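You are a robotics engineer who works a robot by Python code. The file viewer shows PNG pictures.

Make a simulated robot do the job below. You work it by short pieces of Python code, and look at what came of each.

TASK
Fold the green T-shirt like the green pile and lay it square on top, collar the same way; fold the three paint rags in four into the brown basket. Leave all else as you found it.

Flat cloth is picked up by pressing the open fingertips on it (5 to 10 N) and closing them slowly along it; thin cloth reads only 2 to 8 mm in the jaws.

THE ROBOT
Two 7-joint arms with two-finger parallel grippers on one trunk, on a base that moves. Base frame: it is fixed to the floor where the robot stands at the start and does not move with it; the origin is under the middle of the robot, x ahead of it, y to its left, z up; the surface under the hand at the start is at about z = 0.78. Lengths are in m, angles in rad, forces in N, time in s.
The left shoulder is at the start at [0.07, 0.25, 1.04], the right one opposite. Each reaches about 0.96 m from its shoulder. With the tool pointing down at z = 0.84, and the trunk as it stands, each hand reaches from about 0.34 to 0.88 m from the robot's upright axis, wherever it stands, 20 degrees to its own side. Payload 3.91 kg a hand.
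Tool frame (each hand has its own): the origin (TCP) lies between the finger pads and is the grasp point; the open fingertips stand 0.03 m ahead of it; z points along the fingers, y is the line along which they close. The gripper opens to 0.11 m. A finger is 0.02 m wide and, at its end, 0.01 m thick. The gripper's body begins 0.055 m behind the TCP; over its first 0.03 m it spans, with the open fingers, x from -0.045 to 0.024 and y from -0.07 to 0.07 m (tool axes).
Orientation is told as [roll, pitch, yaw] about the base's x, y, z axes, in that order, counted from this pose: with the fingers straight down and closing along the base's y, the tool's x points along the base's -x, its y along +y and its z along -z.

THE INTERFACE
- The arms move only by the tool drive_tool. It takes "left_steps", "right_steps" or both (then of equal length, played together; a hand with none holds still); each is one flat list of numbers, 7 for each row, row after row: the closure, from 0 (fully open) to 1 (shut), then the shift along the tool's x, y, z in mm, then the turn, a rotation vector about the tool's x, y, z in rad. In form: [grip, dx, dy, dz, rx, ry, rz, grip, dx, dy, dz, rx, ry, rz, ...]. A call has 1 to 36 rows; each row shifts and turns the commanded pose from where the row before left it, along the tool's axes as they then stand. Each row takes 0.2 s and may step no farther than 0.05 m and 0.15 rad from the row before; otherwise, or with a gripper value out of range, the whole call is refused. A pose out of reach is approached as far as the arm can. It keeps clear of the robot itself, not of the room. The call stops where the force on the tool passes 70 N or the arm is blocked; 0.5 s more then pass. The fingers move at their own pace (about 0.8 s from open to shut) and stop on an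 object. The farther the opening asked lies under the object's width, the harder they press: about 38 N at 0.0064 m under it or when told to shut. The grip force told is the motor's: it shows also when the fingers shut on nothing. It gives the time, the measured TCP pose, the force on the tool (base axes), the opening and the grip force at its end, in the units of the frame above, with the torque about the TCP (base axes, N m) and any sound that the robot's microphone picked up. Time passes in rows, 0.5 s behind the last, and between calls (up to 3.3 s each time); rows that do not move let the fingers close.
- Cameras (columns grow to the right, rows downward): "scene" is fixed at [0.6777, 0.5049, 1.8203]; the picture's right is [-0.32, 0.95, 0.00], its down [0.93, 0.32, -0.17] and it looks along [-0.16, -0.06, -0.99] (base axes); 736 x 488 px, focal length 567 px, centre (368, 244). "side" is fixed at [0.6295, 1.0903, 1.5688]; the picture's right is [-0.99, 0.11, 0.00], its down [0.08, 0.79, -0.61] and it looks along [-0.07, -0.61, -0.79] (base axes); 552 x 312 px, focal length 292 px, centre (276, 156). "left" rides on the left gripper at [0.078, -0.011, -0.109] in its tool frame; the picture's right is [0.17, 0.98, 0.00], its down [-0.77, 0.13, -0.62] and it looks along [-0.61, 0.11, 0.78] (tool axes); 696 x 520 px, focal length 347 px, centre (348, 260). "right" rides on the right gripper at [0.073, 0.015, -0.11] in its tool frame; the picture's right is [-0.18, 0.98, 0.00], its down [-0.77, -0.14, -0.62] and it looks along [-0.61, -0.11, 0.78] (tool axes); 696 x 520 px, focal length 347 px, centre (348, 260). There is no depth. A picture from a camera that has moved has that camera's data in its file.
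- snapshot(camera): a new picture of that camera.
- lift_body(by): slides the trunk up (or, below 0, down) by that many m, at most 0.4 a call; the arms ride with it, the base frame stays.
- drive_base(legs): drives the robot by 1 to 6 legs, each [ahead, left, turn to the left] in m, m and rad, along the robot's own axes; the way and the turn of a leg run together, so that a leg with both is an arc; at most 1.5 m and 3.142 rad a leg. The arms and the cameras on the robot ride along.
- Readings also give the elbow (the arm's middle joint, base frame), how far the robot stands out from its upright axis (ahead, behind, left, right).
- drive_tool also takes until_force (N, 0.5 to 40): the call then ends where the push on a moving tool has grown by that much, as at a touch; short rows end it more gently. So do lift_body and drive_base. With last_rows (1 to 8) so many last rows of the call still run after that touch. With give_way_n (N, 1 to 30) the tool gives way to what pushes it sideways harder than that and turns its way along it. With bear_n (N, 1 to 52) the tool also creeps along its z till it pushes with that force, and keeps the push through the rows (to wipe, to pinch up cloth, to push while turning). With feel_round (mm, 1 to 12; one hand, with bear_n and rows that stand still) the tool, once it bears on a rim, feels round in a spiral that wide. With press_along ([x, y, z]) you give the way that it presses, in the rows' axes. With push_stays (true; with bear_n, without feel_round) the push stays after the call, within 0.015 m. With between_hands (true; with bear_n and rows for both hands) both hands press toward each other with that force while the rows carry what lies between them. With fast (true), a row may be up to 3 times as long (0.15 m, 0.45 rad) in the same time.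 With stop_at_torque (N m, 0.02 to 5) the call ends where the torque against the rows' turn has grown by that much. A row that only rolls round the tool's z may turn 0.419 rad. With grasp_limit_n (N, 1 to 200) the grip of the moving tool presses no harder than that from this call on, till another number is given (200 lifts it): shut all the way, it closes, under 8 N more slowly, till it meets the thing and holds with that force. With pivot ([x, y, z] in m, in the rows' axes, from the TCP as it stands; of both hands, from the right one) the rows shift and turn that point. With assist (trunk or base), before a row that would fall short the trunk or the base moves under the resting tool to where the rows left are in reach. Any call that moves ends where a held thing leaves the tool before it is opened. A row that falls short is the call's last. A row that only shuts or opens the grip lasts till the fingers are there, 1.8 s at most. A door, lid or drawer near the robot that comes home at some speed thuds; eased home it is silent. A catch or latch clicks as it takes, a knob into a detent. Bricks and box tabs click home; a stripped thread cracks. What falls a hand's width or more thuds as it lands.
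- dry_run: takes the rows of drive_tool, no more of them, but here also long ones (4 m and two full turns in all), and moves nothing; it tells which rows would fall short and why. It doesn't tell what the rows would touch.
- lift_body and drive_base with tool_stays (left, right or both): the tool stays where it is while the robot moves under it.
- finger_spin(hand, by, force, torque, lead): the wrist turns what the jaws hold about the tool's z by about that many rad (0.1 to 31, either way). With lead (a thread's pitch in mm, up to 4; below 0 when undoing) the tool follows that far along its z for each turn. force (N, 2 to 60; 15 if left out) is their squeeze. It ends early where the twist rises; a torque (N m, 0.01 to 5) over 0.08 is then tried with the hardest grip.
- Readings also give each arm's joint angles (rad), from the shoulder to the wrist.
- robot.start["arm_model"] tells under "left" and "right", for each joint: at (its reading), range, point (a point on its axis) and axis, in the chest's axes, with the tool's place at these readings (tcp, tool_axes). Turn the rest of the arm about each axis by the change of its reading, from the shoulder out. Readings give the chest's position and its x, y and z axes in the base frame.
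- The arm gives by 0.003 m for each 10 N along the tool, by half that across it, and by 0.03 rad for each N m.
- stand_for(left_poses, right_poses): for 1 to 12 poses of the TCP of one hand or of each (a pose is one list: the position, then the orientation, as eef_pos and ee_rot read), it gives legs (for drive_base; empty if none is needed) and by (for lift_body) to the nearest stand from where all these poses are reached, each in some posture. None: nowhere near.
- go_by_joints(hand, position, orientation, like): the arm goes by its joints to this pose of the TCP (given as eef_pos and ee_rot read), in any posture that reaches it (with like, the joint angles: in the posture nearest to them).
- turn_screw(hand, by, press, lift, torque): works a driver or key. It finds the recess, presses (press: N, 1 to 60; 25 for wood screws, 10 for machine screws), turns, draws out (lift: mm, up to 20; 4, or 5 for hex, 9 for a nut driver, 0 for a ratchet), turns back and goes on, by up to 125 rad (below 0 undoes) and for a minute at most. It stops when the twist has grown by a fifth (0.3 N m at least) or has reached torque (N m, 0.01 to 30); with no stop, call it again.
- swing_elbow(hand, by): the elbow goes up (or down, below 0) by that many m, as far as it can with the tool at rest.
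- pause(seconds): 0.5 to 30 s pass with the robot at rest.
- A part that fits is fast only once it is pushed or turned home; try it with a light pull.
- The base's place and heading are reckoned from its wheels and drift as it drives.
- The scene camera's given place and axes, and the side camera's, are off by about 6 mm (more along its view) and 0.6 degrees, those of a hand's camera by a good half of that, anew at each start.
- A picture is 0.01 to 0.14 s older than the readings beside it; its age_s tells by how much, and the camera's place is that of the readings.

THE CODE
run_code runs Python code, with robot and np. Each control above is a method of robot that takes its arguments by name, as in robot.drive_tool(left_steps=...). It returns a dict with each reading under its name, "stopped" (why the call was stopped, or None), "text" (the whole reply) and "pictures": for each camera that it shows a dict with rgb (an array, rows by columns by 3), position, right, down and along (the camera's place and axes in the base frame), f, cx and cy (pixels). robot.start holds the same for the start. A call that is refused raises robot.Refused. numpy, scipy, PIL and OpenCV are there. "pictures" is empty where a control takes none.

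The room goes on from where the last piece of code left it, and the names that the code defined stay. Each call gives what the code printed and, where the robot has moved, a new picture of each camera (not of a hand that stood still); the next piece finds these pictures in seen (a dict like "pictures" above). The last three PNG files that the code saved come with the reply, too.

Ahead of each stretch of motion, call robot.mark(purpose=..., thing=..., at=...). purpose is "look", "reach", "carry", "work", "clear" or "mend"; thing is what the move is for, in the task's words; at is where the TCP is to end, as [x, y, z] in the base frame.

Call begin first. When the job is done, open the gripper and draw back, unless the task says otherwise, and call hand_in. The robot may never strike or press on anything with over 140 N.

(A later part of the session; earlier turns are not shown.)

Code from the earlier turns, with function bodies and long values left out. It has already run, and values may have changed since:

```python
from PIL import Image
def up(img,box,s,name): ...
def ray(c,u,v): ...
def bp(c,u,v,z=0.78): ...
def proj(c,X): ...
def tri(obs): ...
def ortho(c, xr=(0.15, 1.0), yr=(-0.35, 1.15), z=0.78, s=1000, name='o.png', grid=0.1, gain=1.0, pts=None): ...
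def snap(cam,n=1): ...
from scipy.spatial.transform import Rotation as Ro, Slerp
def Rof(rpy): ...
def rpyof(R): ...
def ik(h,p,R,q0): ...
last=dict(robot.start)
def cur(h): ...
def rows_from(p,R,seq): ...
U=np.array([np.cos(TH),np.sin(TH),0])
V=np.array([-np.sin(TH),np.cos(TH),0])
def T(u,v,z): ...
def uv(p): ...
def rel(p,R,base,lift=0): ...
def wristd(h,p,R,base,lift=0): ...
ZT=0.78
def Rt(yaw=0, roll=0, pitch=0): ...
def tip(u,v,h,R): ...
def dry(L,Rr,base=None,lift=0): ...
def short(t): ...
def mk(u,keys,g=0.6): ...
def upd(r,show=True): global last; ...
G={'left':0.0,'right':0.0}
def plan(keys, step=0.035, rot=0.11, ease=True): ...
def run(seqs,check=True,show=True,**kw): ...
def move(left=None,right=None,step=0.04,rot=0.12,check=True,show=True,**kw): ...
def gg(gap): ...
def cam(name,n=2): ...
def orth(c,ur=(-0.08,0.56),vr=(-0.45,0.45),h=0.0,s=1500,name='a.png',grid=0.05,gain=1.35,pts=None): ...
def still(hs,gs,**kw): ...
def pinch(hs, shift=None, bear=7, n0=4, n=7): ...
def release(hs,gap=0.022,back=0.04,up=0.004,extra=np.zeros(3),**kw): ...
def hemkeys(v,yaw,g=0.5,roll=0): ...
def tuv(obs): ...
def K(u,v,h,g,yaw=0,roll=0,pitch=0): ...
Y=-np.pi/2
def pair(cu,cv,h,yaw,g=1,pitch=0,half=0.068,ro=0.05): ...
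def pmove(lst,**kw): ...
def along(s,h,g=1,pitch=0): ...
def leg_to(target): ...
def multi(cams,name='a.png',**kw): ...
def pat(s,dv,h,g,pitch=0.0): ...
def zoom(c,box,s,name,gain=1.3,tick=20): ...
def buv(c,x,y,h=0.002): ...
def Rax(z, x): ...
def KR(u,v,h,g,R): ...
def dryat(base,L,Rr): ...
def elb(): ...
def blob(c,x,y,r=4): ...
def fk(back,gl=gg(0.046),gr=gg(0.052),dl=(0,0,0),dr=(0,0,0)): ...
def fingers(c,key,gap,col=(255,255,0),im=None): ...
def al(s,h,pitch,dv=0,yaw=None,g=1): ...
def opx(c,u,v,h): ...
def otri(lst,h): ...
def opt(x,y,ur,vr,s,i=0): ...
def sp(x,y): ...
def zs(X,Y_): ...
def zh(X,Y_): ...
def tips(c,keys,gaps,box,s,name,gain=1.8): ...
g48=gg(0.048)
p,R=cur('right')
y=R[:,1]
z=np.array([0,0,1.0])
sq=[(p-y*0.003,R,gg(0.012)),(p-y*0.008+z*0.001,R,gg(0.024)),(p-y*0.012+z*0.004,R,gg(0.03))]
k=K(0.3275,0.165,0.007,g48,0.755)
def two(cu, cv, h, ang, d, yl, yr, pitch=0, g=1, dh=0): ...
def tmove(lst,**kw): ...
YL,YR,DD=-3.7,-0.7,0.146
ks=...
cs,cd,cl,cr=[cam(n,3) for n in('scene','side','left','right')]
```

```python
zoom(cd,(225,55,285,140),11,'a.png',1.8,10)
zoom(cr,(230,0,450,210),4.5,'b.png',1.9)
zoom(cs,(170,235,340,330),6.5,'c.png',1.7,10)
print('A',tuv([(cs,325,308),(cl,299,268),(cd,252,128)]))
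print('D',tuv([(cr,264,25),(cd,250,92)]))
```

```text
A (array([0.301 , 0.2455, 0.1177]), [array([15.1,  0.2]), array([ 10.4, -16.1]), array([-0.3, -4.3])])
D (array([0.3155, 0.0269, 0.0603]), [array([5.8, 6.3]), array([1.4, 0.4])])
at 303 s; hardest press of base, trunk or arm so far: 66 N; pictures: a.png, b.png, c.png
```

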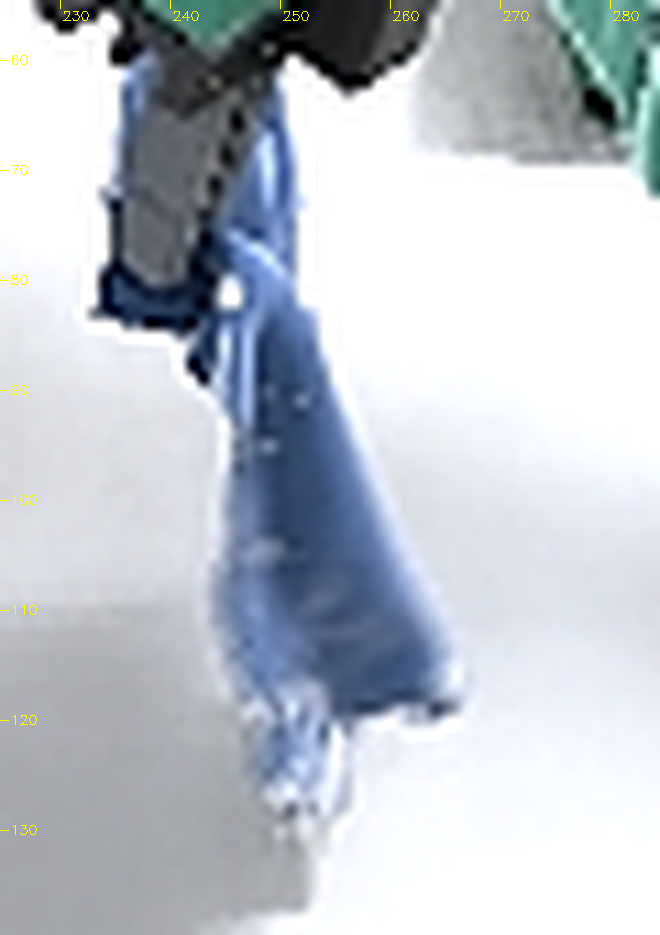

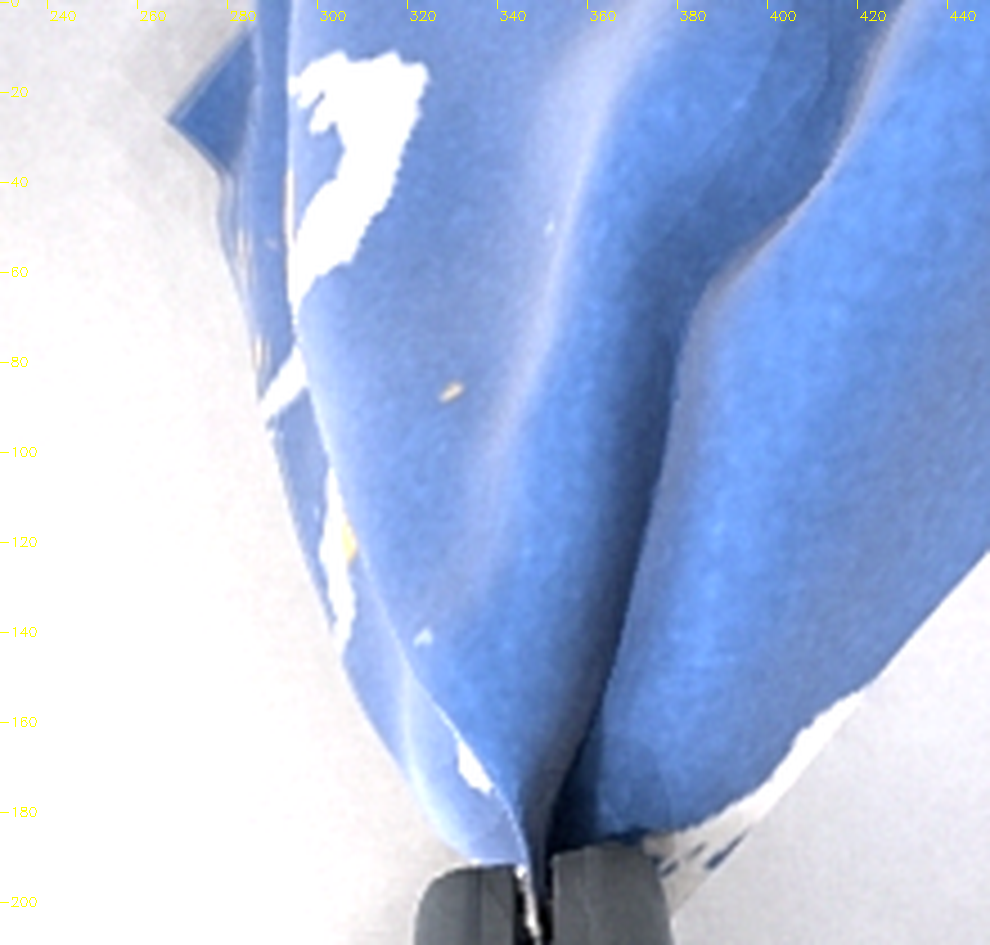

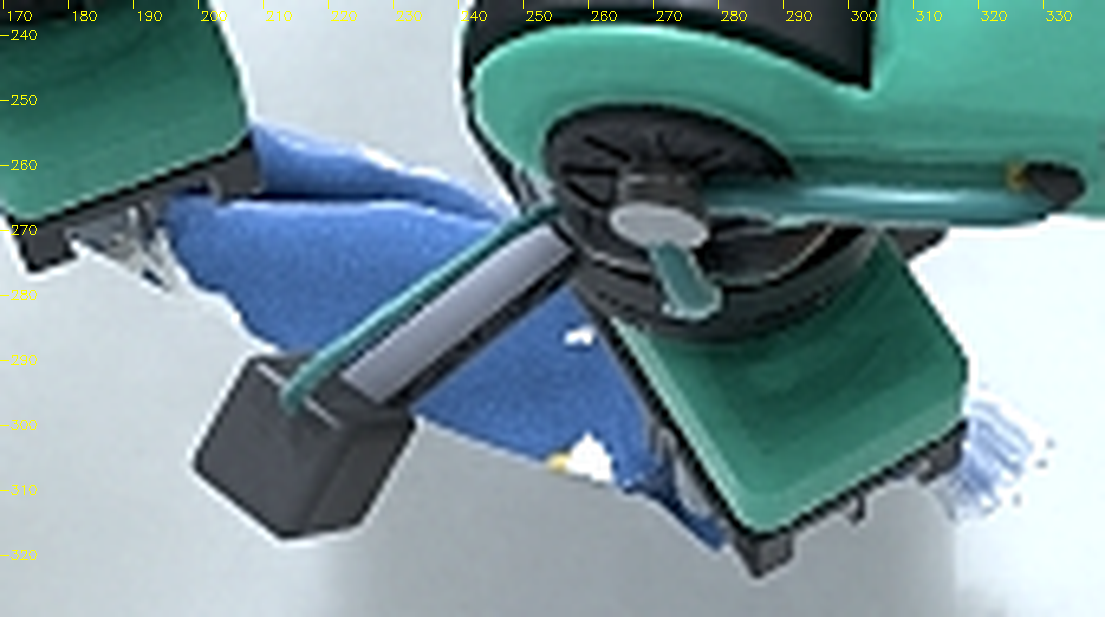

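```python
cs,cd,cl,cr=[cam(n,2) for n in('scene','side','left','right')]
zoom(cd,(225,55,285,140),11,'a.png',1.8,10)
Image.fromarray(np.hstack([np.clip(cl['rgb'][:330,200:]*1.6,0,255).astype(np.uint8),np.clip(cr['rgb'][:330,200:]*1.6,0,255).astype(np.uint8)])).resize((1488,495),Image.LANCZOS).save('b.png')
zoom(cs,(170,235,340,330),6.5,'c.png',1.7,10)
```

```text
at 305 s; hardest press of base, trunk or arm so far: 66 N; pictures: a.png, b.png, c.png
```

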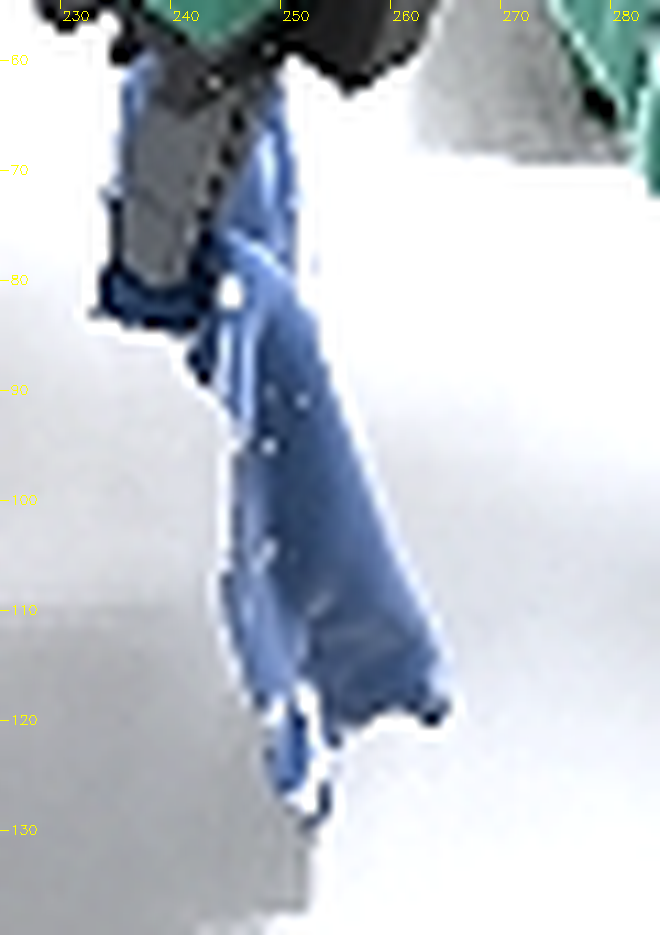

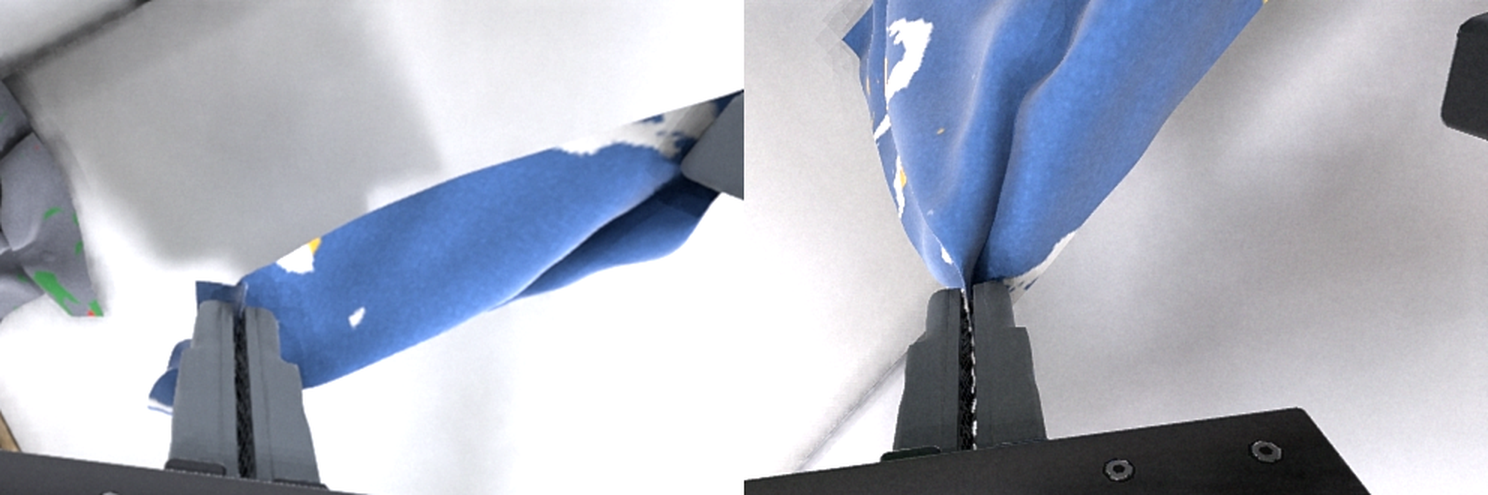

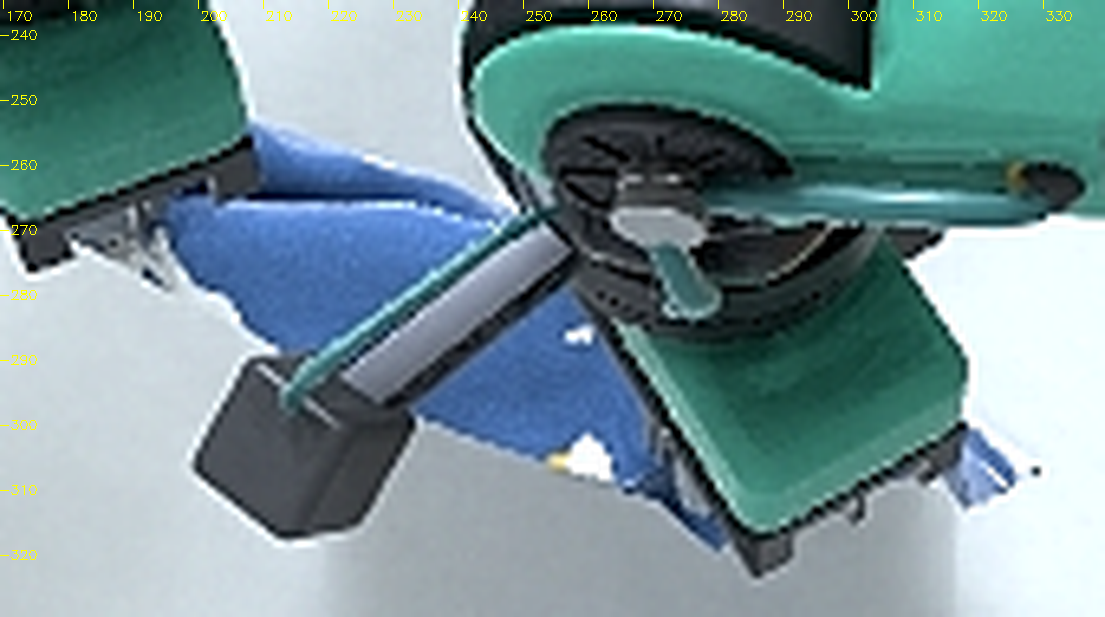

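```python
print('A',tuv([(cs,331,307),(cl,299,273),(cd,253,130)]),tuv([(cs,331,307),(cd,253,130)]))
for h in(0.003,0.02,0.04,0.06): 
    q=buv(cr,264,25,h); print('D',h,q,proj(cd,T(q[0],q[1],ZT+h)),proj(cs,T(q[0],q[1],ZT+h)),proj(cl,T(q[0],q[1],ZT+h)))
for h in(0.02,0.04,0.06,0.08): print('bulge',h,buv(cd,264,120,h),'Dside',buv(cd,243,89,h))
```

```text
A (array([0.2963, 0.2511, 0.1132]), [array([13.6,  0.1]), array([  8.1, -15.9]), array([ 0.2, -4.1])]) (array([0.3024, 0.2267, 0.0675]), [array([ 0.3, -0.9]), array([-0.5,  0.1])])
D 0.003 [0.3245 0.0165] [250.18867802 102.00351151] [225.05794744 271.81597864] [526.5567799  129.18757194]
D 0.02 [0.3202 0.0199] [250.94362003  99.30064959] [225.47770144 269.28990679] [529.88153651 134.42347399]
D 0.04 [0.3151 0.0238] [251.87035938  96.00761058] [225.94925318 266.16937931] [534.2777074  141.15819667]
D 0.06 [0.3101 0.0277] [252.80124725  92.60605545] [226.41312421 262.97949172] [539.11519149 148.49647169]
bulge 0.02 [0.2672 0.1331] Dside [ 0.355  -0.0421]
bulge 0.04 [0.2662 0.1528] Dside [ 0.3517 -0.0178]
bulge 0.06 [0.2652 0.1726] Dside [0.3484 0.0065]
bulge 0.08 [0.2642 0.1923] Dside [0.3452 0.0308]
at 305 s; hardest press of base, trunk or arm so far: 66 N; pictures: none, as the robot has not moved
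```

```python
ks=[(0.362,0.095,0.232,Y,DD,YL,YR,-0.35,1,-0.012),(0.358,0.095,0.207,Y,0.143,YL,YR,-0.35,1,-0.016),(0.325,0.095,0.183,Y-0.03,0.143,YL,YR,-0.35,1,-0.015),(0.27,0.095,0.15,Y-0.08,0.144,YL,YR,-0.35,1,-0.012),(0.215,0.095,0.118,Y-0.12,0.145,YL,YR,-0.35,1,-0.008),(0.175,0.095,0.095,Y-0.14,0.145,YL,YR,-0.35,1,-0.006)]
robot.mark(purpose='work',thing='blue paint rag',at=list(map(float,two(*ks[-1])[0][0])))
r=tmove(ks,step=0.02,rot=0.1)
cs,cd,cl,cr=[cam(n,3) for n in('scene','side','left','right')]
multi([cs,cd],name='a.png',ur=(0.1,0.42),vr=(-0.08,0.29),h=0.003,s=2000,gain=1.6)
```

```text
t 308.6 stopped None base [0.0008, 0.4588, -0.093]
  left tcp [0.5105 0.3813 0.8974] tip uvh [0.1834 0.1658] 0.0892 rpy [-0.187, 0.295, 2.321] F [-0.2, 0.3, 0.0] gap 0.0022 gf 38.6
  right tcp [0.478  0.2419 0.9093] tip uvh [0.165  0.0241] 0.1011 rpy [0.236, -0.262, -0.969] F [0.3, 0.4, 0.6] gap 0.0025 gf 32.8
  TEXT: ["left joints allow a turn about the tool's z of: [1.047, -5.585]", "right joints allow a turn about the tool's z of: [3.84, -2.443]", 'hardest press of base, trunk or arm so far: 66 N', 'stops so far: 1']
at 309 s; hardest press of base, trunk or arm so far: 66 N; pictures: scene, right, left, side, a.png
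```

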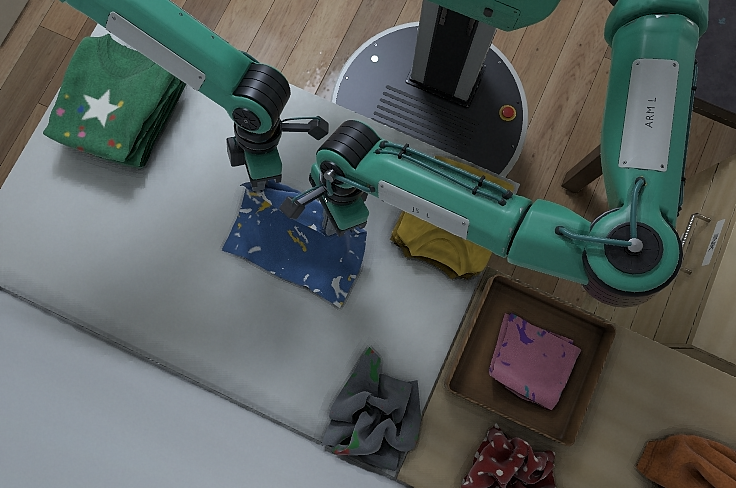

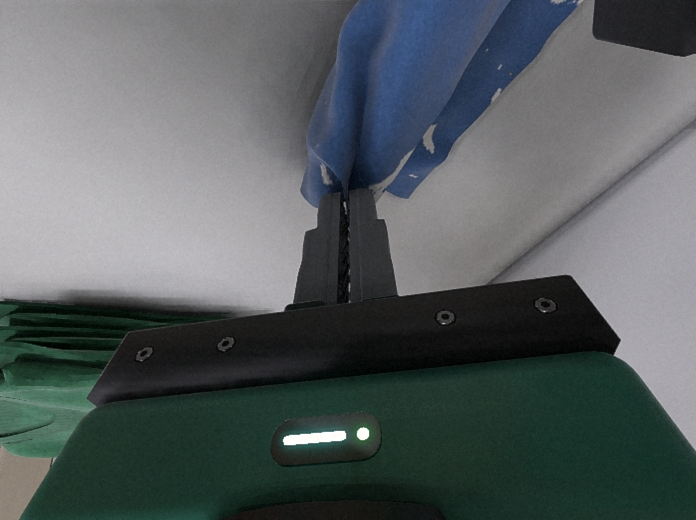

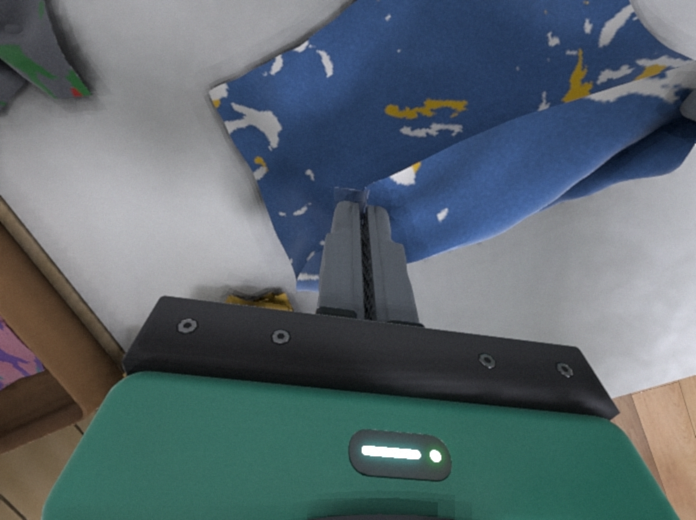

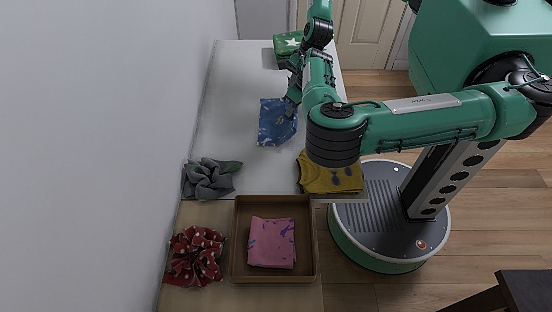

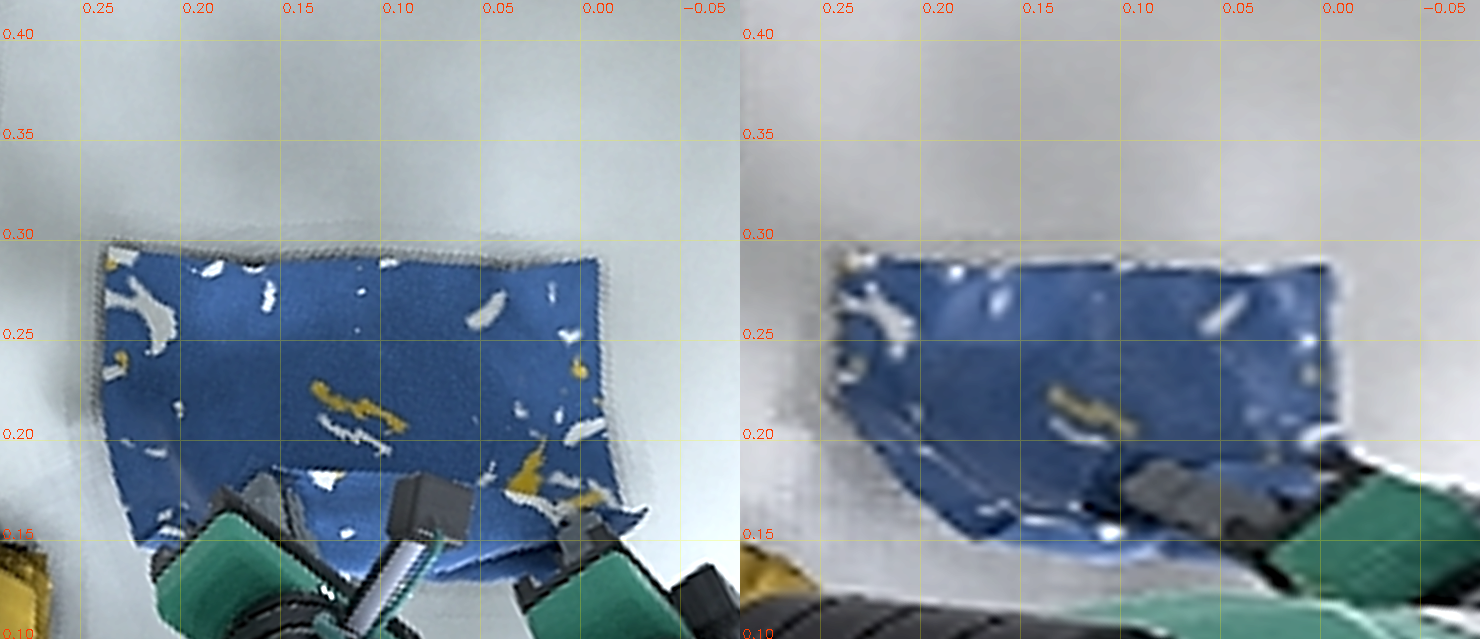

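```python
ks=[(0.19,0.095,0.088,Y-0.1,0.145,YL,YR,-0.3,1,-0.005),(0.221,0.094,0.068,Y-0.03,0.145,YL-0.04,YR-0.03,-0.2,1,-0.003),(0.248,0.093,0.04,Y+0.03,0.145,YL-0.1,YR-0.08,-0.1,1,0),(0.258,0.092,0.019,Y+0.05,0.145,YL-0.13,YR-0.11,-0.03,1,0),(0.259,0.092,0.009,Y+0.05,0.145,YL-0.14,YR-0.12,0,1,0)]
robot.mark(purpose='work',thing='blue paint rag',at=list(map(float,two(*ks[-1])[0][0])))
r=tmove(ks,step=0.017,rot=0.1)
cs,cd,cl,cr=[cam(n,2) for n in('scene','side','left','right')]
multi([cl,cr],name='a.png',ur=(0.14,0.36),vr=(-0.05,0.29),h=0.004,s=2200,gain=1.7)
```

```text
t 311.2 stopped None base [0.0008, 0.4588, -0.093]
  left tcp [0.5921 0.3703 0.8185] tip uvh [0.2556 0.1643] 0.0085 rpy [0.002, 0.002, 2.391] F [0.1, -0.4, 0.3] gap 0.0022 gf 38.0
  right tcp [0.5841 0.2246 0.8193] tip uvh [0.2622 0.0186] 0.0093 rpy [0.004, -0.004, -0.871] F [0.0, 1.1, 1.0] gap 0.0025 gf 33.3
  TEXT: ["left joints allow a turn about the tool's z of: [0.349, -5.585]", "right joints allow a turn about the tool's z of: [4.363, -1.571]", 'hardest press of base, trunk or arm so far: 66 N', 'stops so far: 1']
at 311 s; hardest press of base, trunk or arm so far: 66 N; pictures: scene, right, left, side, a.png
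```

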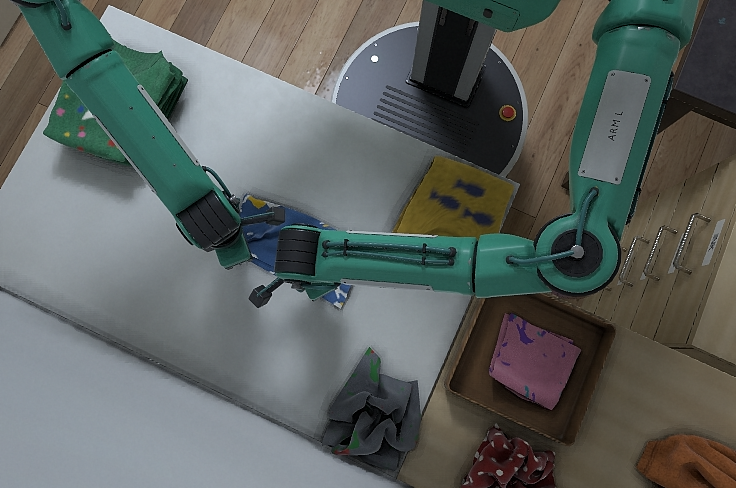

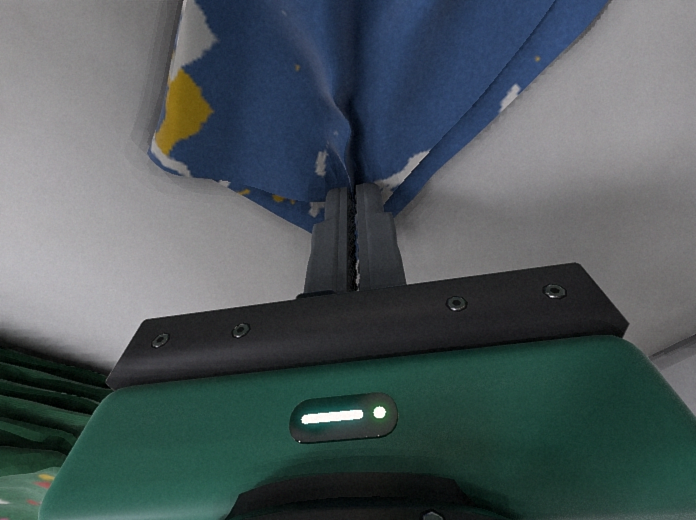

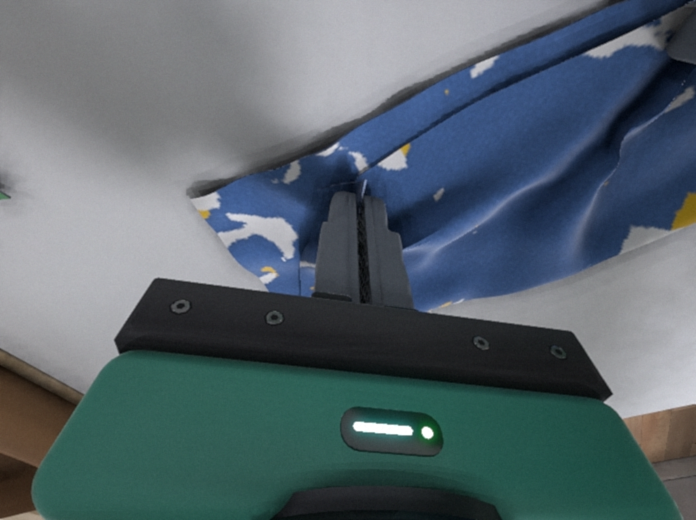

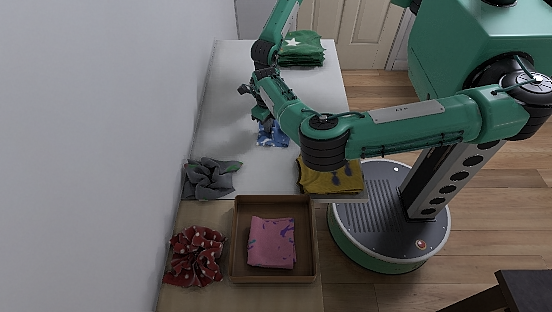

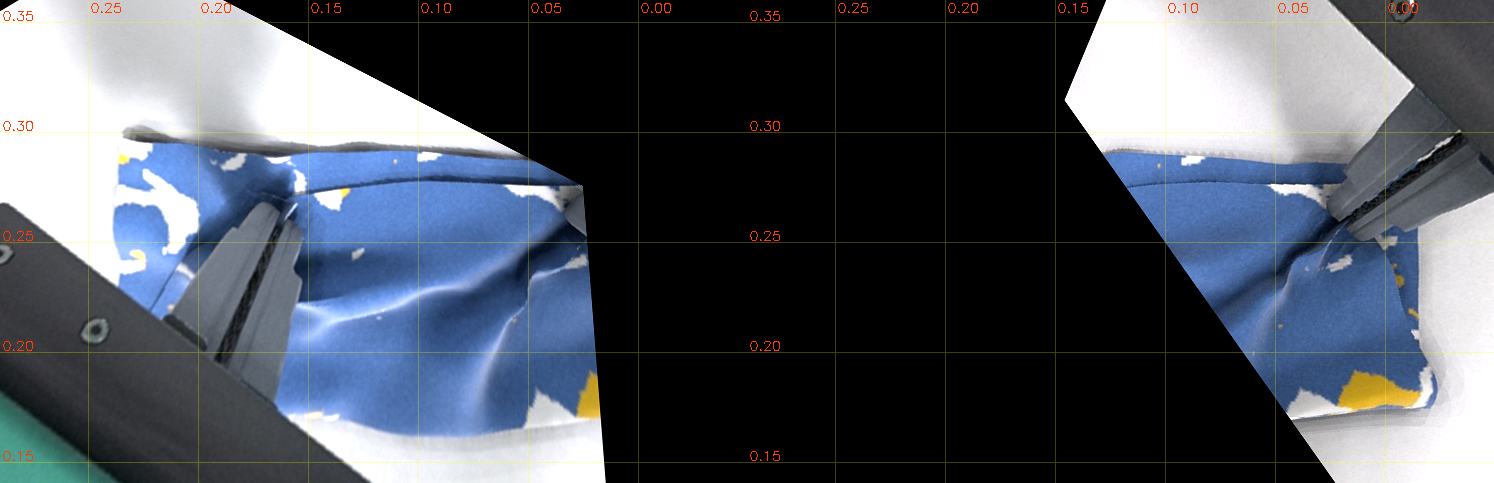

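```python
pl,Rl=cur('left'); pr,Rr=cur('right'); z=np.array([0,0,1.0]); yl=Rl[:,1]
robot.mark(purpose='clear',thing='blue paint rag',at=list(map(float,pl+U*0.02+V*0.03+z*0.05)))
sh=U*0.007+V*0.018
SL=[];SR=[]
prd=pr-z*0.0052+U*0.002
SL.append((pl,Rl,1)); SR.append((prd,Rr,1))
for i in range(1,6):
    SL.append((pl+sh*max(0,i-1)/5,Rl,1)); SR.append((prd,Rr,gg(0.046*i/5)))
SL.append((pl+sh,Rl,1)); SR.append((prd,Rr,gg(0.046)))
pld=pl+sh-z*0.0044
SL.append((pld,Rl,1)); SR.append((prd,Rr,gg(0.046)))
for i in range(1,6):
    SL.append((pld-yl*0.021*max(0,i-0.5)/5,Rl,gg(0.042*i/5))); SR.append((prd,Rr,gg(0.046)))
ple=pld-yl*0.021
SL.append((ple,Rl,gg(0.042))); SR.append((prd,Rr,gg(0.046)))
for d in(0.008,0.028,0.05):
    SL.append((ple+z*d,Rl,gg(0.042))); SR.append((prd+z*d,Rr,gg(0.046)))
r=run({'left':SL,'right':SR})
cs,cd,cl,cr=[cam(n,2) for n in('scene','side','left','right')]
multi([cl,cr],name='a.png',ur=(0.14,0.36),vr=(-0.05,0.29),h=0.004,s=2200,gain=1.7)
```

```text
t 316.1 stopped None base [0.0008, 0.4588, -0.093]
  left tcp [0.6152 0.403  0.8648] tip uvh [0.2751 0.1993] 0.0548 rpy [0.002, -0.009, 2.395] F [-0.1, 0.2, 0.0] gap 0.0418 gf 0.1
  right tcp [0.5869 0.2247 0.8634] tip uvh [0.2647 0.0191] 0.0534 rpy [0.0, 0.004, -0.871] F [0.0, 0.7, 0.2] gap 0.0459 gf 0.0
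  TEXT: ["left joints allow a turn about the tool's z of: [0.349, -5.585]", "right joints allow a turn about the tool's z of: [4.363, -1.571]", 'hardest press of base, trunk or arm so far: 66 N', 'stops so far: 1']
at 316 s; hardest press of base, trunk or arm so far: 66 N; pictures: scene, right, left, side, a.png
```

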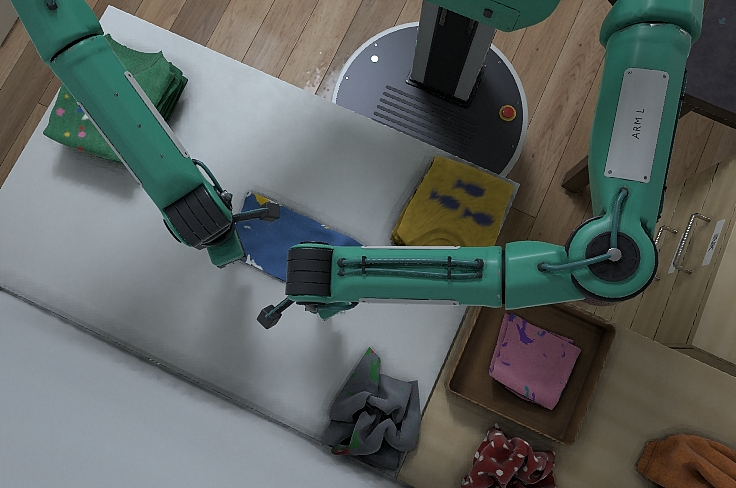

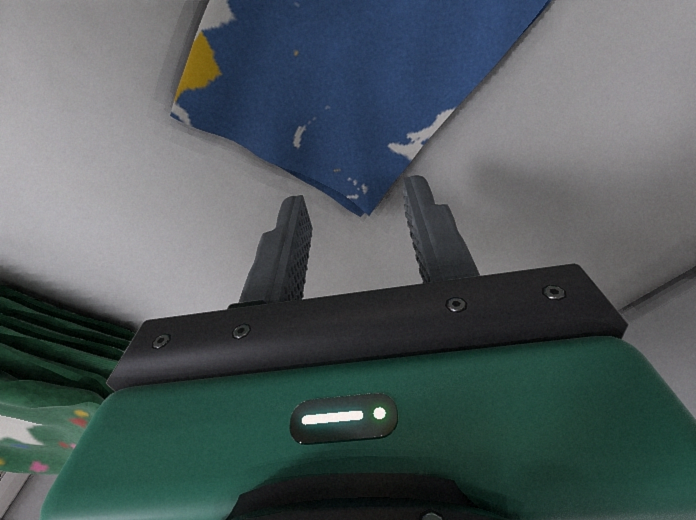

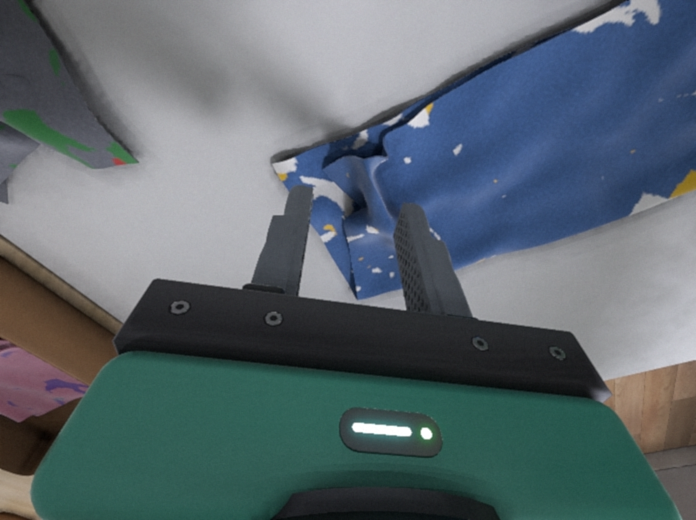

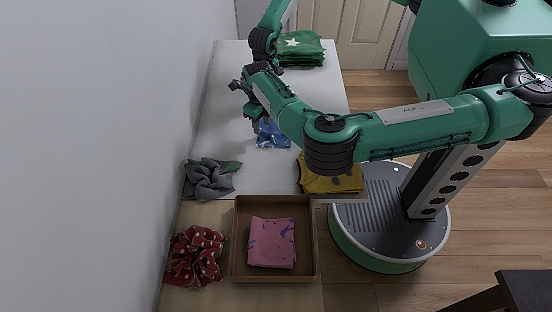

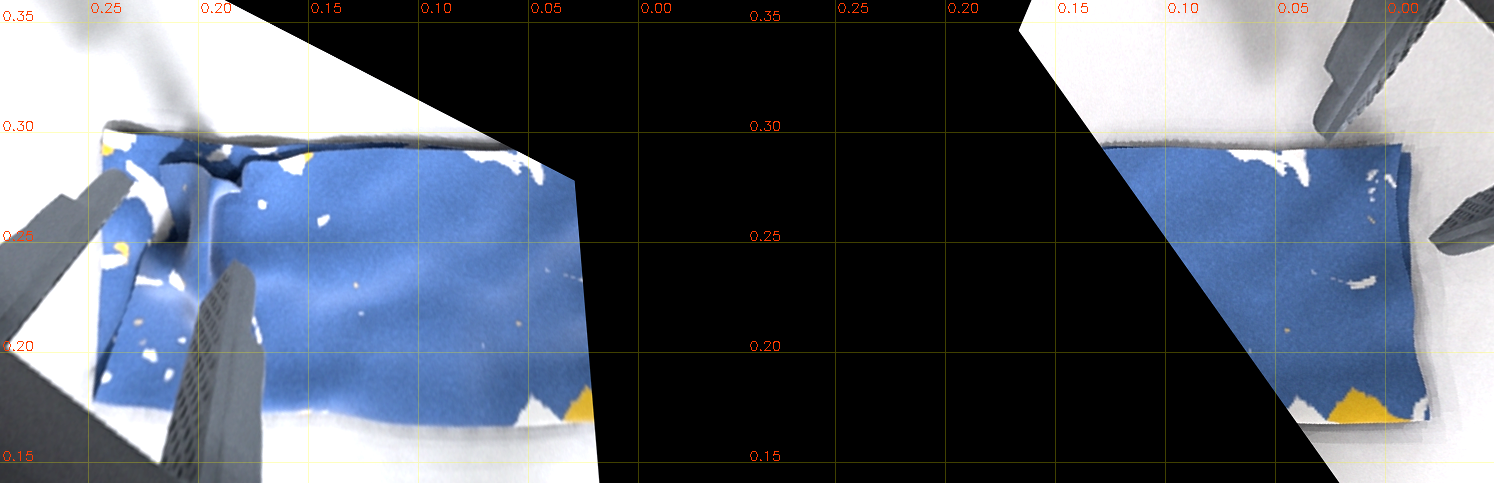

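```python
cl=cam('left',5); cd=cam('side',5)
zoom(cl,(255,90,475,310),4.8,'a.png',1.8,10)
zoom(cd,(245,112,300,155),16,'b.png',1.8,10)
```

```text
at 316 s; hardest press of base, trunk or arm so far: 66 N; pictures: a.png, b.png
```

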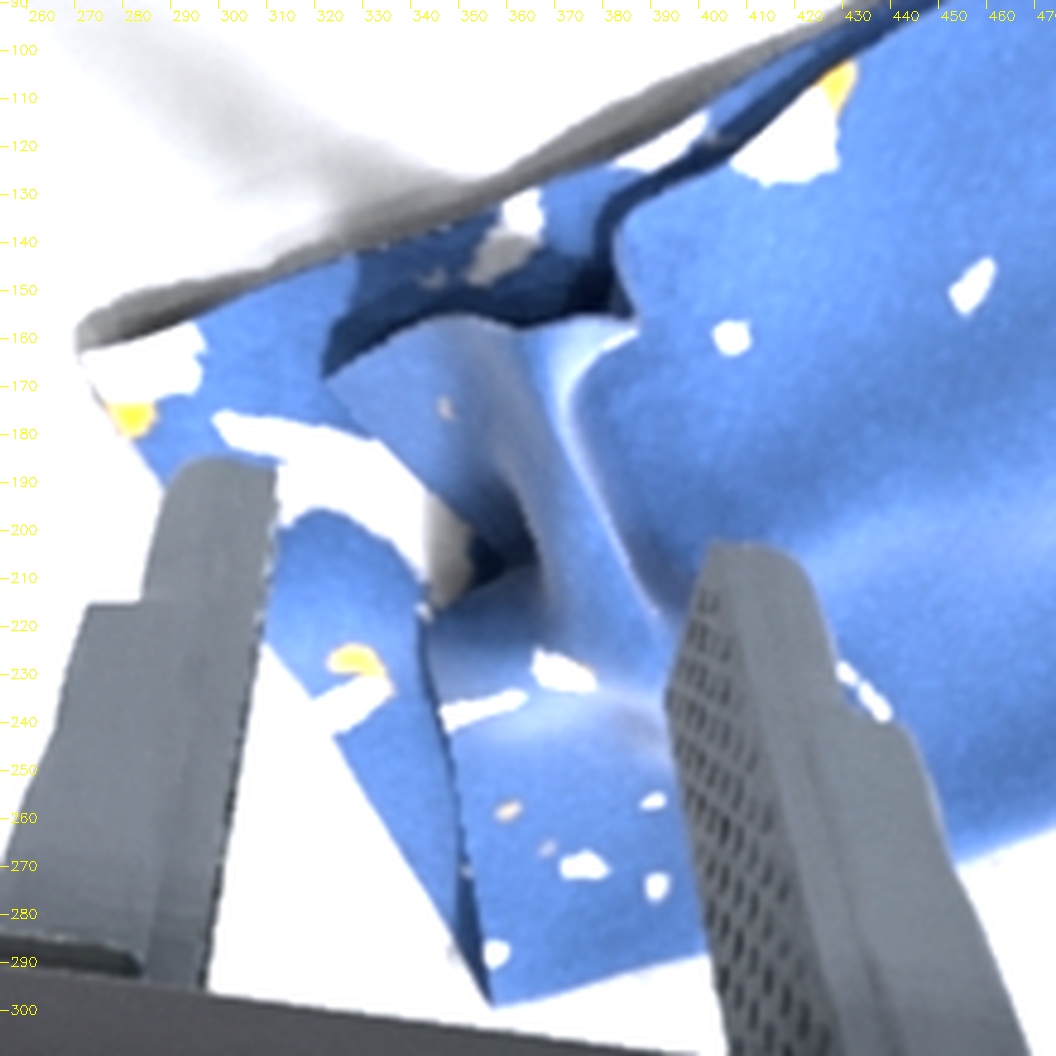

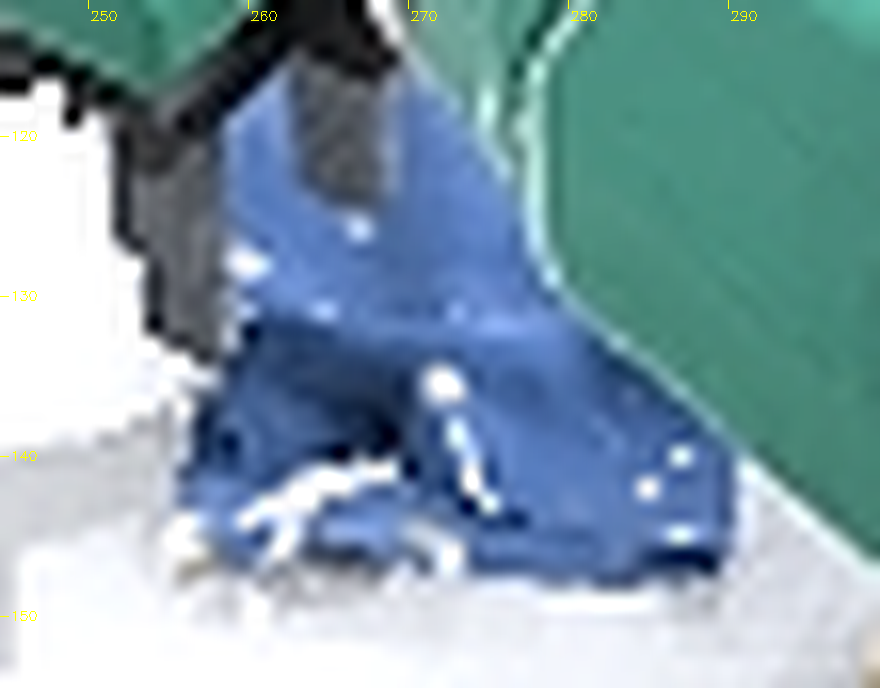

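```python
g52=gg(0.052); PI=np.pi
Ls=[K(0.25,0.15,0.055,g52,-3.45),K(0.232,0.1145,0.035,g52,-PI+0.025),K(0.232,0.1145,0.01,g52,-PI+0.025)]
Rs=[K(0.28,-0.04,0.08,g48,-0.85),K(0.29,-0.075,0.1,g48,-0.95),K(0.29,-0.08,0.105,g48,-1.0)]
bask=[K(0.235,0.13,0.1,1,-PI),K(0.2375,0.25,0.2,1,-PI),K(0.2375,0.44,0.2,1,-PI,-0.1)]+[K(0.2375,v,h+0.008,1,-PI,ro) for v,h,ro in[(0.502,0.135,-0.2),(0.505,0.112,-0.35),(0.545,0.098,-0.4),(0.59,0.068,-0.4),(0.618,0.035,-0.38),(0.628,0.016,-0.35)]]
print(short(dry(Ls+bask,Rs+[Rs[-1]]*len(bask))))
robot.mark(purpose='reach',thing='blue paint rag',at=list(map(float,Ls[-1][0])))
r=move(left=Ls,right=Rs,step=0.025,rot=0.12)
cs,cl=cam('scene',2),cam('left',2)
multi([cl,cs],name='a.png',ur=(0.14,0.36),vr=(-0.05,0.29),h=0.004,s=2200,gain=1.7)
```

```text
every row is in reach
t 318.1 stopped None base [0.0008, 0.4588, -0.093]
  left tcp [0.5634 0.3221 0.8197] tip uvh [0.2318 0.1136] 0.0097 rpy [0.0, 0.0, 3.067] F [-0.3, 0.3, 0.2] gap 0.0518 gf 0.1
  right tcp [0.6019 0.1235 0.9153] tip uvh [ 0.2898 -0.0804] 0.1053 rpy [-0.002, -0.004, -1.1] F [-0.1, 0.7, 0.3] gap 0.0471 gf 0.0
  TEXT: ["left joints allow a turn about the tool's z of: [1.222, -4.712]", "right joints allow a turn about the tool's z of: [4.363, -1.571]", 'hardest press of base, trunk or arm so far: 66 N', 'stops so far: 1']
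at 318 s; hardest press of base, trunk or arm so far: 66 N; pictures: scene, right, left, side, a.png
```

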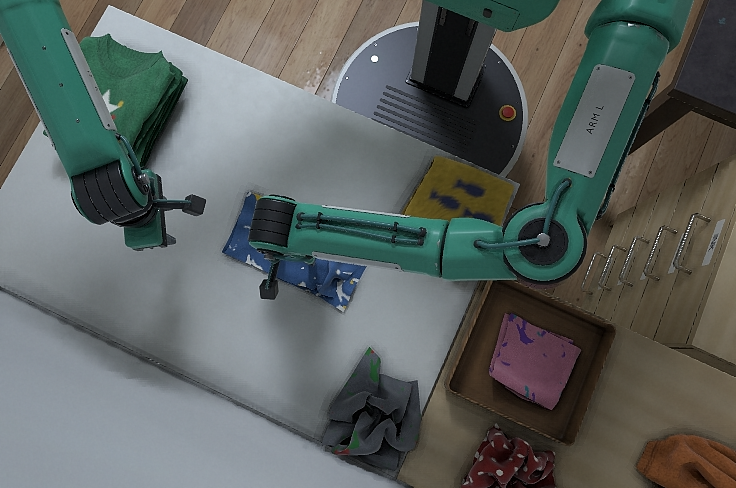

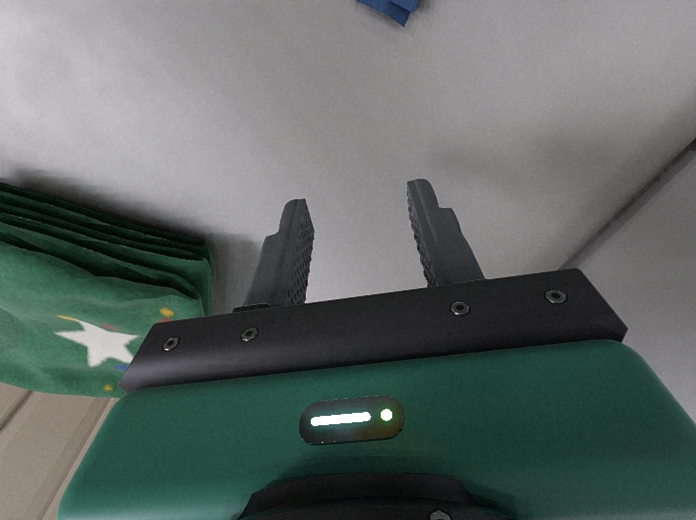

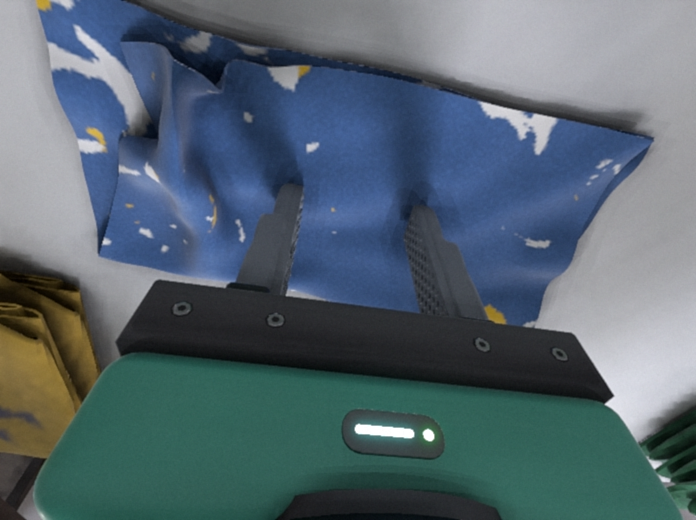

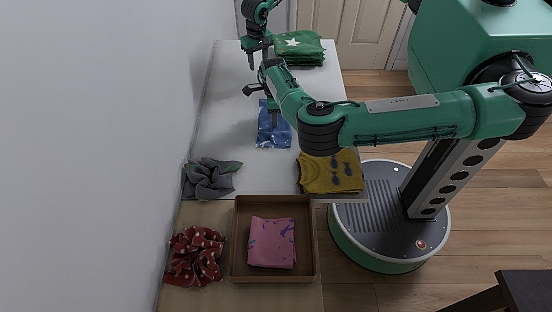

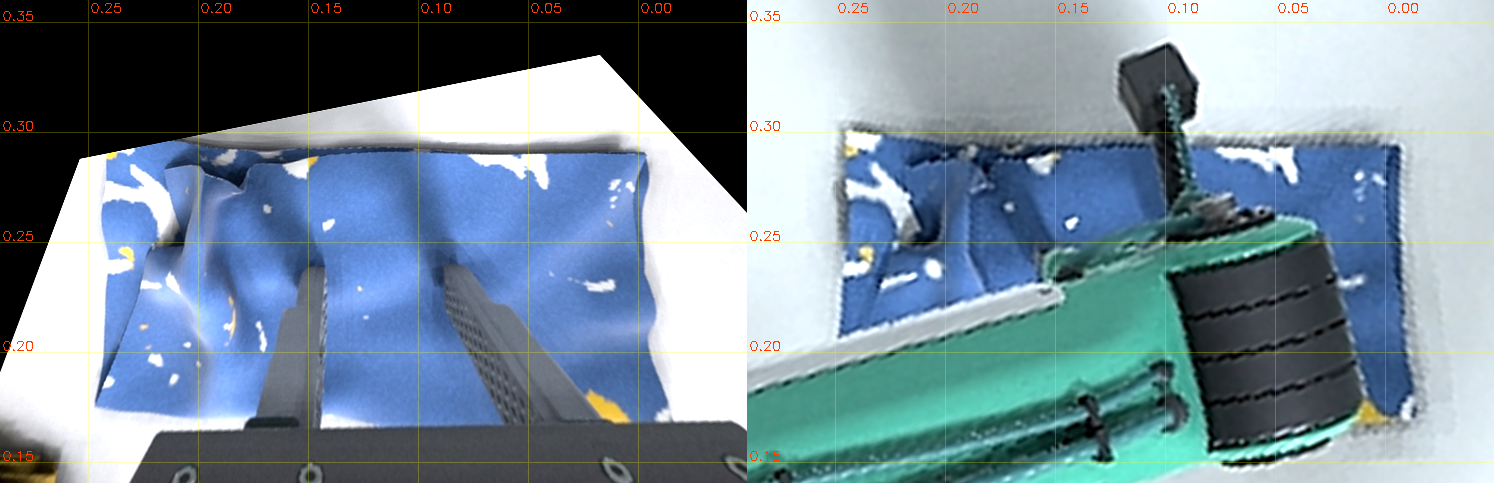

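```python
k=K(0.233,0.118,0.0075,g52,-PI+0.025)
robot.mark(purpose='work',thing='blue paint rag',at=list(map(float,k[0])))
r=move(left=[k],show=False)
r=pinch(['left'],bear=7,n0=4,n=7)
if last['left_finger_gap']>0.0015:
    robot.mark(purpose='carry',thing='blue paint rag',at=list(map(float,K(0.2375,0.25,0.19,1,-PI)[0])))
    r=move(left=[K(0.233,0.119,0.06,1,-PI+0.02),K(0.235,0.135,0.14,1,-PI+0.01),K(0.2375,0.22,0.185,1,-PI)],step=0.025)
cs,cd,cl,cr=[cam(n,2) for n in('scene','side','left','right')]
```

```text
pressed 0 [('left', [-0.2, 1.5, 8.9], np.float64(0.0024))]
t 322.8 stopped None base [0.0008, 0.4588, -0.093]
  left tcp [0.5655 0.3266 0.8124] tip uvh [0.2337 0.1183] 0.0024 rpy [0.0, 0.009, 3.072] F [-0.1, 1.5, 8.4] gap 0.0034 gf 37.9
  right tcp [0.6014 0.1241 0.9154] tip uvh [ 0.2892 -0.0799] 0.1054 rpy [-0.002, -0.005, -1.098] F [-0.2, 0.3, 0.5] gap 0.0471 gf 0.0
  TEXT: ["left joints allow a turn about the tool's z of: [1.222, -4.887]", 'hardest press of base, trunk or arm so far: 66 N', 'stops so far: 1']
t 325.4 stopped None base [0.0008, 0.4587, -0.093]
  left tcp [0.5806 0.428  0.9918] tip uvh [0.2384 0.2207] 0.1818 rpy [-0.002, -0.002, 3.039] F [-0.3, 0.0, 0.1] gap 0.0034 gf 38.0
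  right tcp [0.6017 0.1241 0.9152] tip uvh [ 0.2895 -0.0798] 0.1052 rpy [-0.002, -0.005, -1.099] F [-0.4, 0.1, 0.6] gap 0.0471 gf 0.1
  TEXT: ["left joints allow a turn about the tool's z of: [1.047, -5.236]", 'hardest press of base, trunk or arm so far: 66 N', 'stops so far: 1']
at 326 s; hardest press of base, trunk or arm so far: 66 N; pictures: scene, left, side
```

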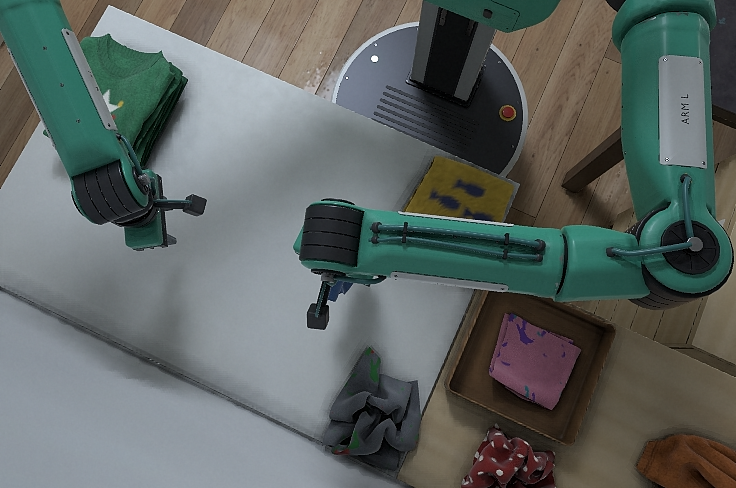

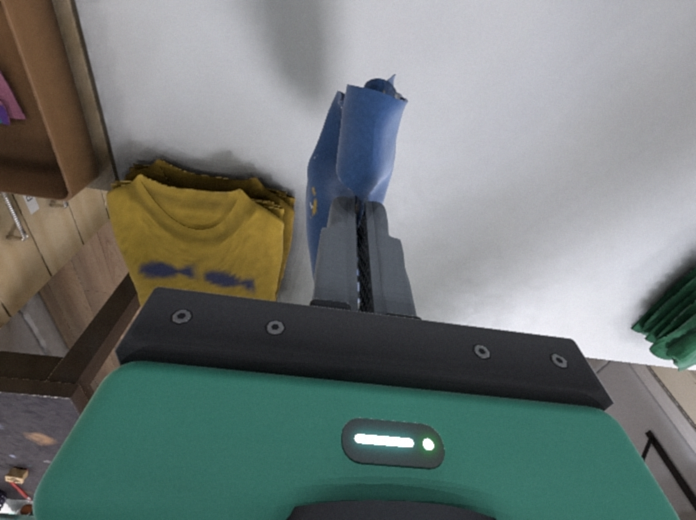

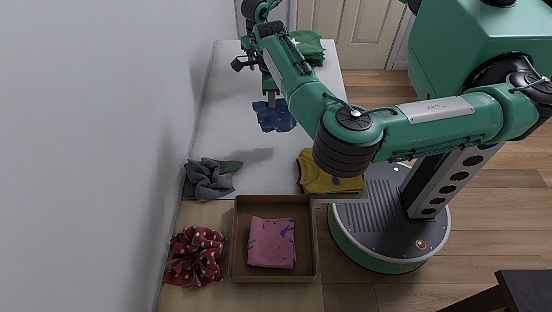

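```python
print([ (h,np.round(uv(cur(h)[0]+cur(h)[1][:,2]*0.03),4),round(cur(h)[0][2]+cur(h)[1][2,2]*0.03-ZT,4),G[h]) for h in('left','right')])
cs,cd,cl=[cam(n,3) for n in('scene','side','left')]
zoom(cd,(240,85,310,145),14,'a.png',2.0,10)
zoom(cl,(280,55,440,270),4.6,'b.png',1.8,10)
orth(cs,ur=(0.1,0.38),vr=(0.43,0.72),h=0.012,s=2600,name='c.png',gain=1.5)
```

```text
[('left', array([0.2384, 0.2207]), np.float64(0.1818), 1.0), ('right', array([ 0.2895, -0.0798]), np.float64(0.1052), 0.5636363636363636)]
at 326 s; hardest press of base, trunk or arm so far: 66 N; pictures: a.png, b.png, c.png
```

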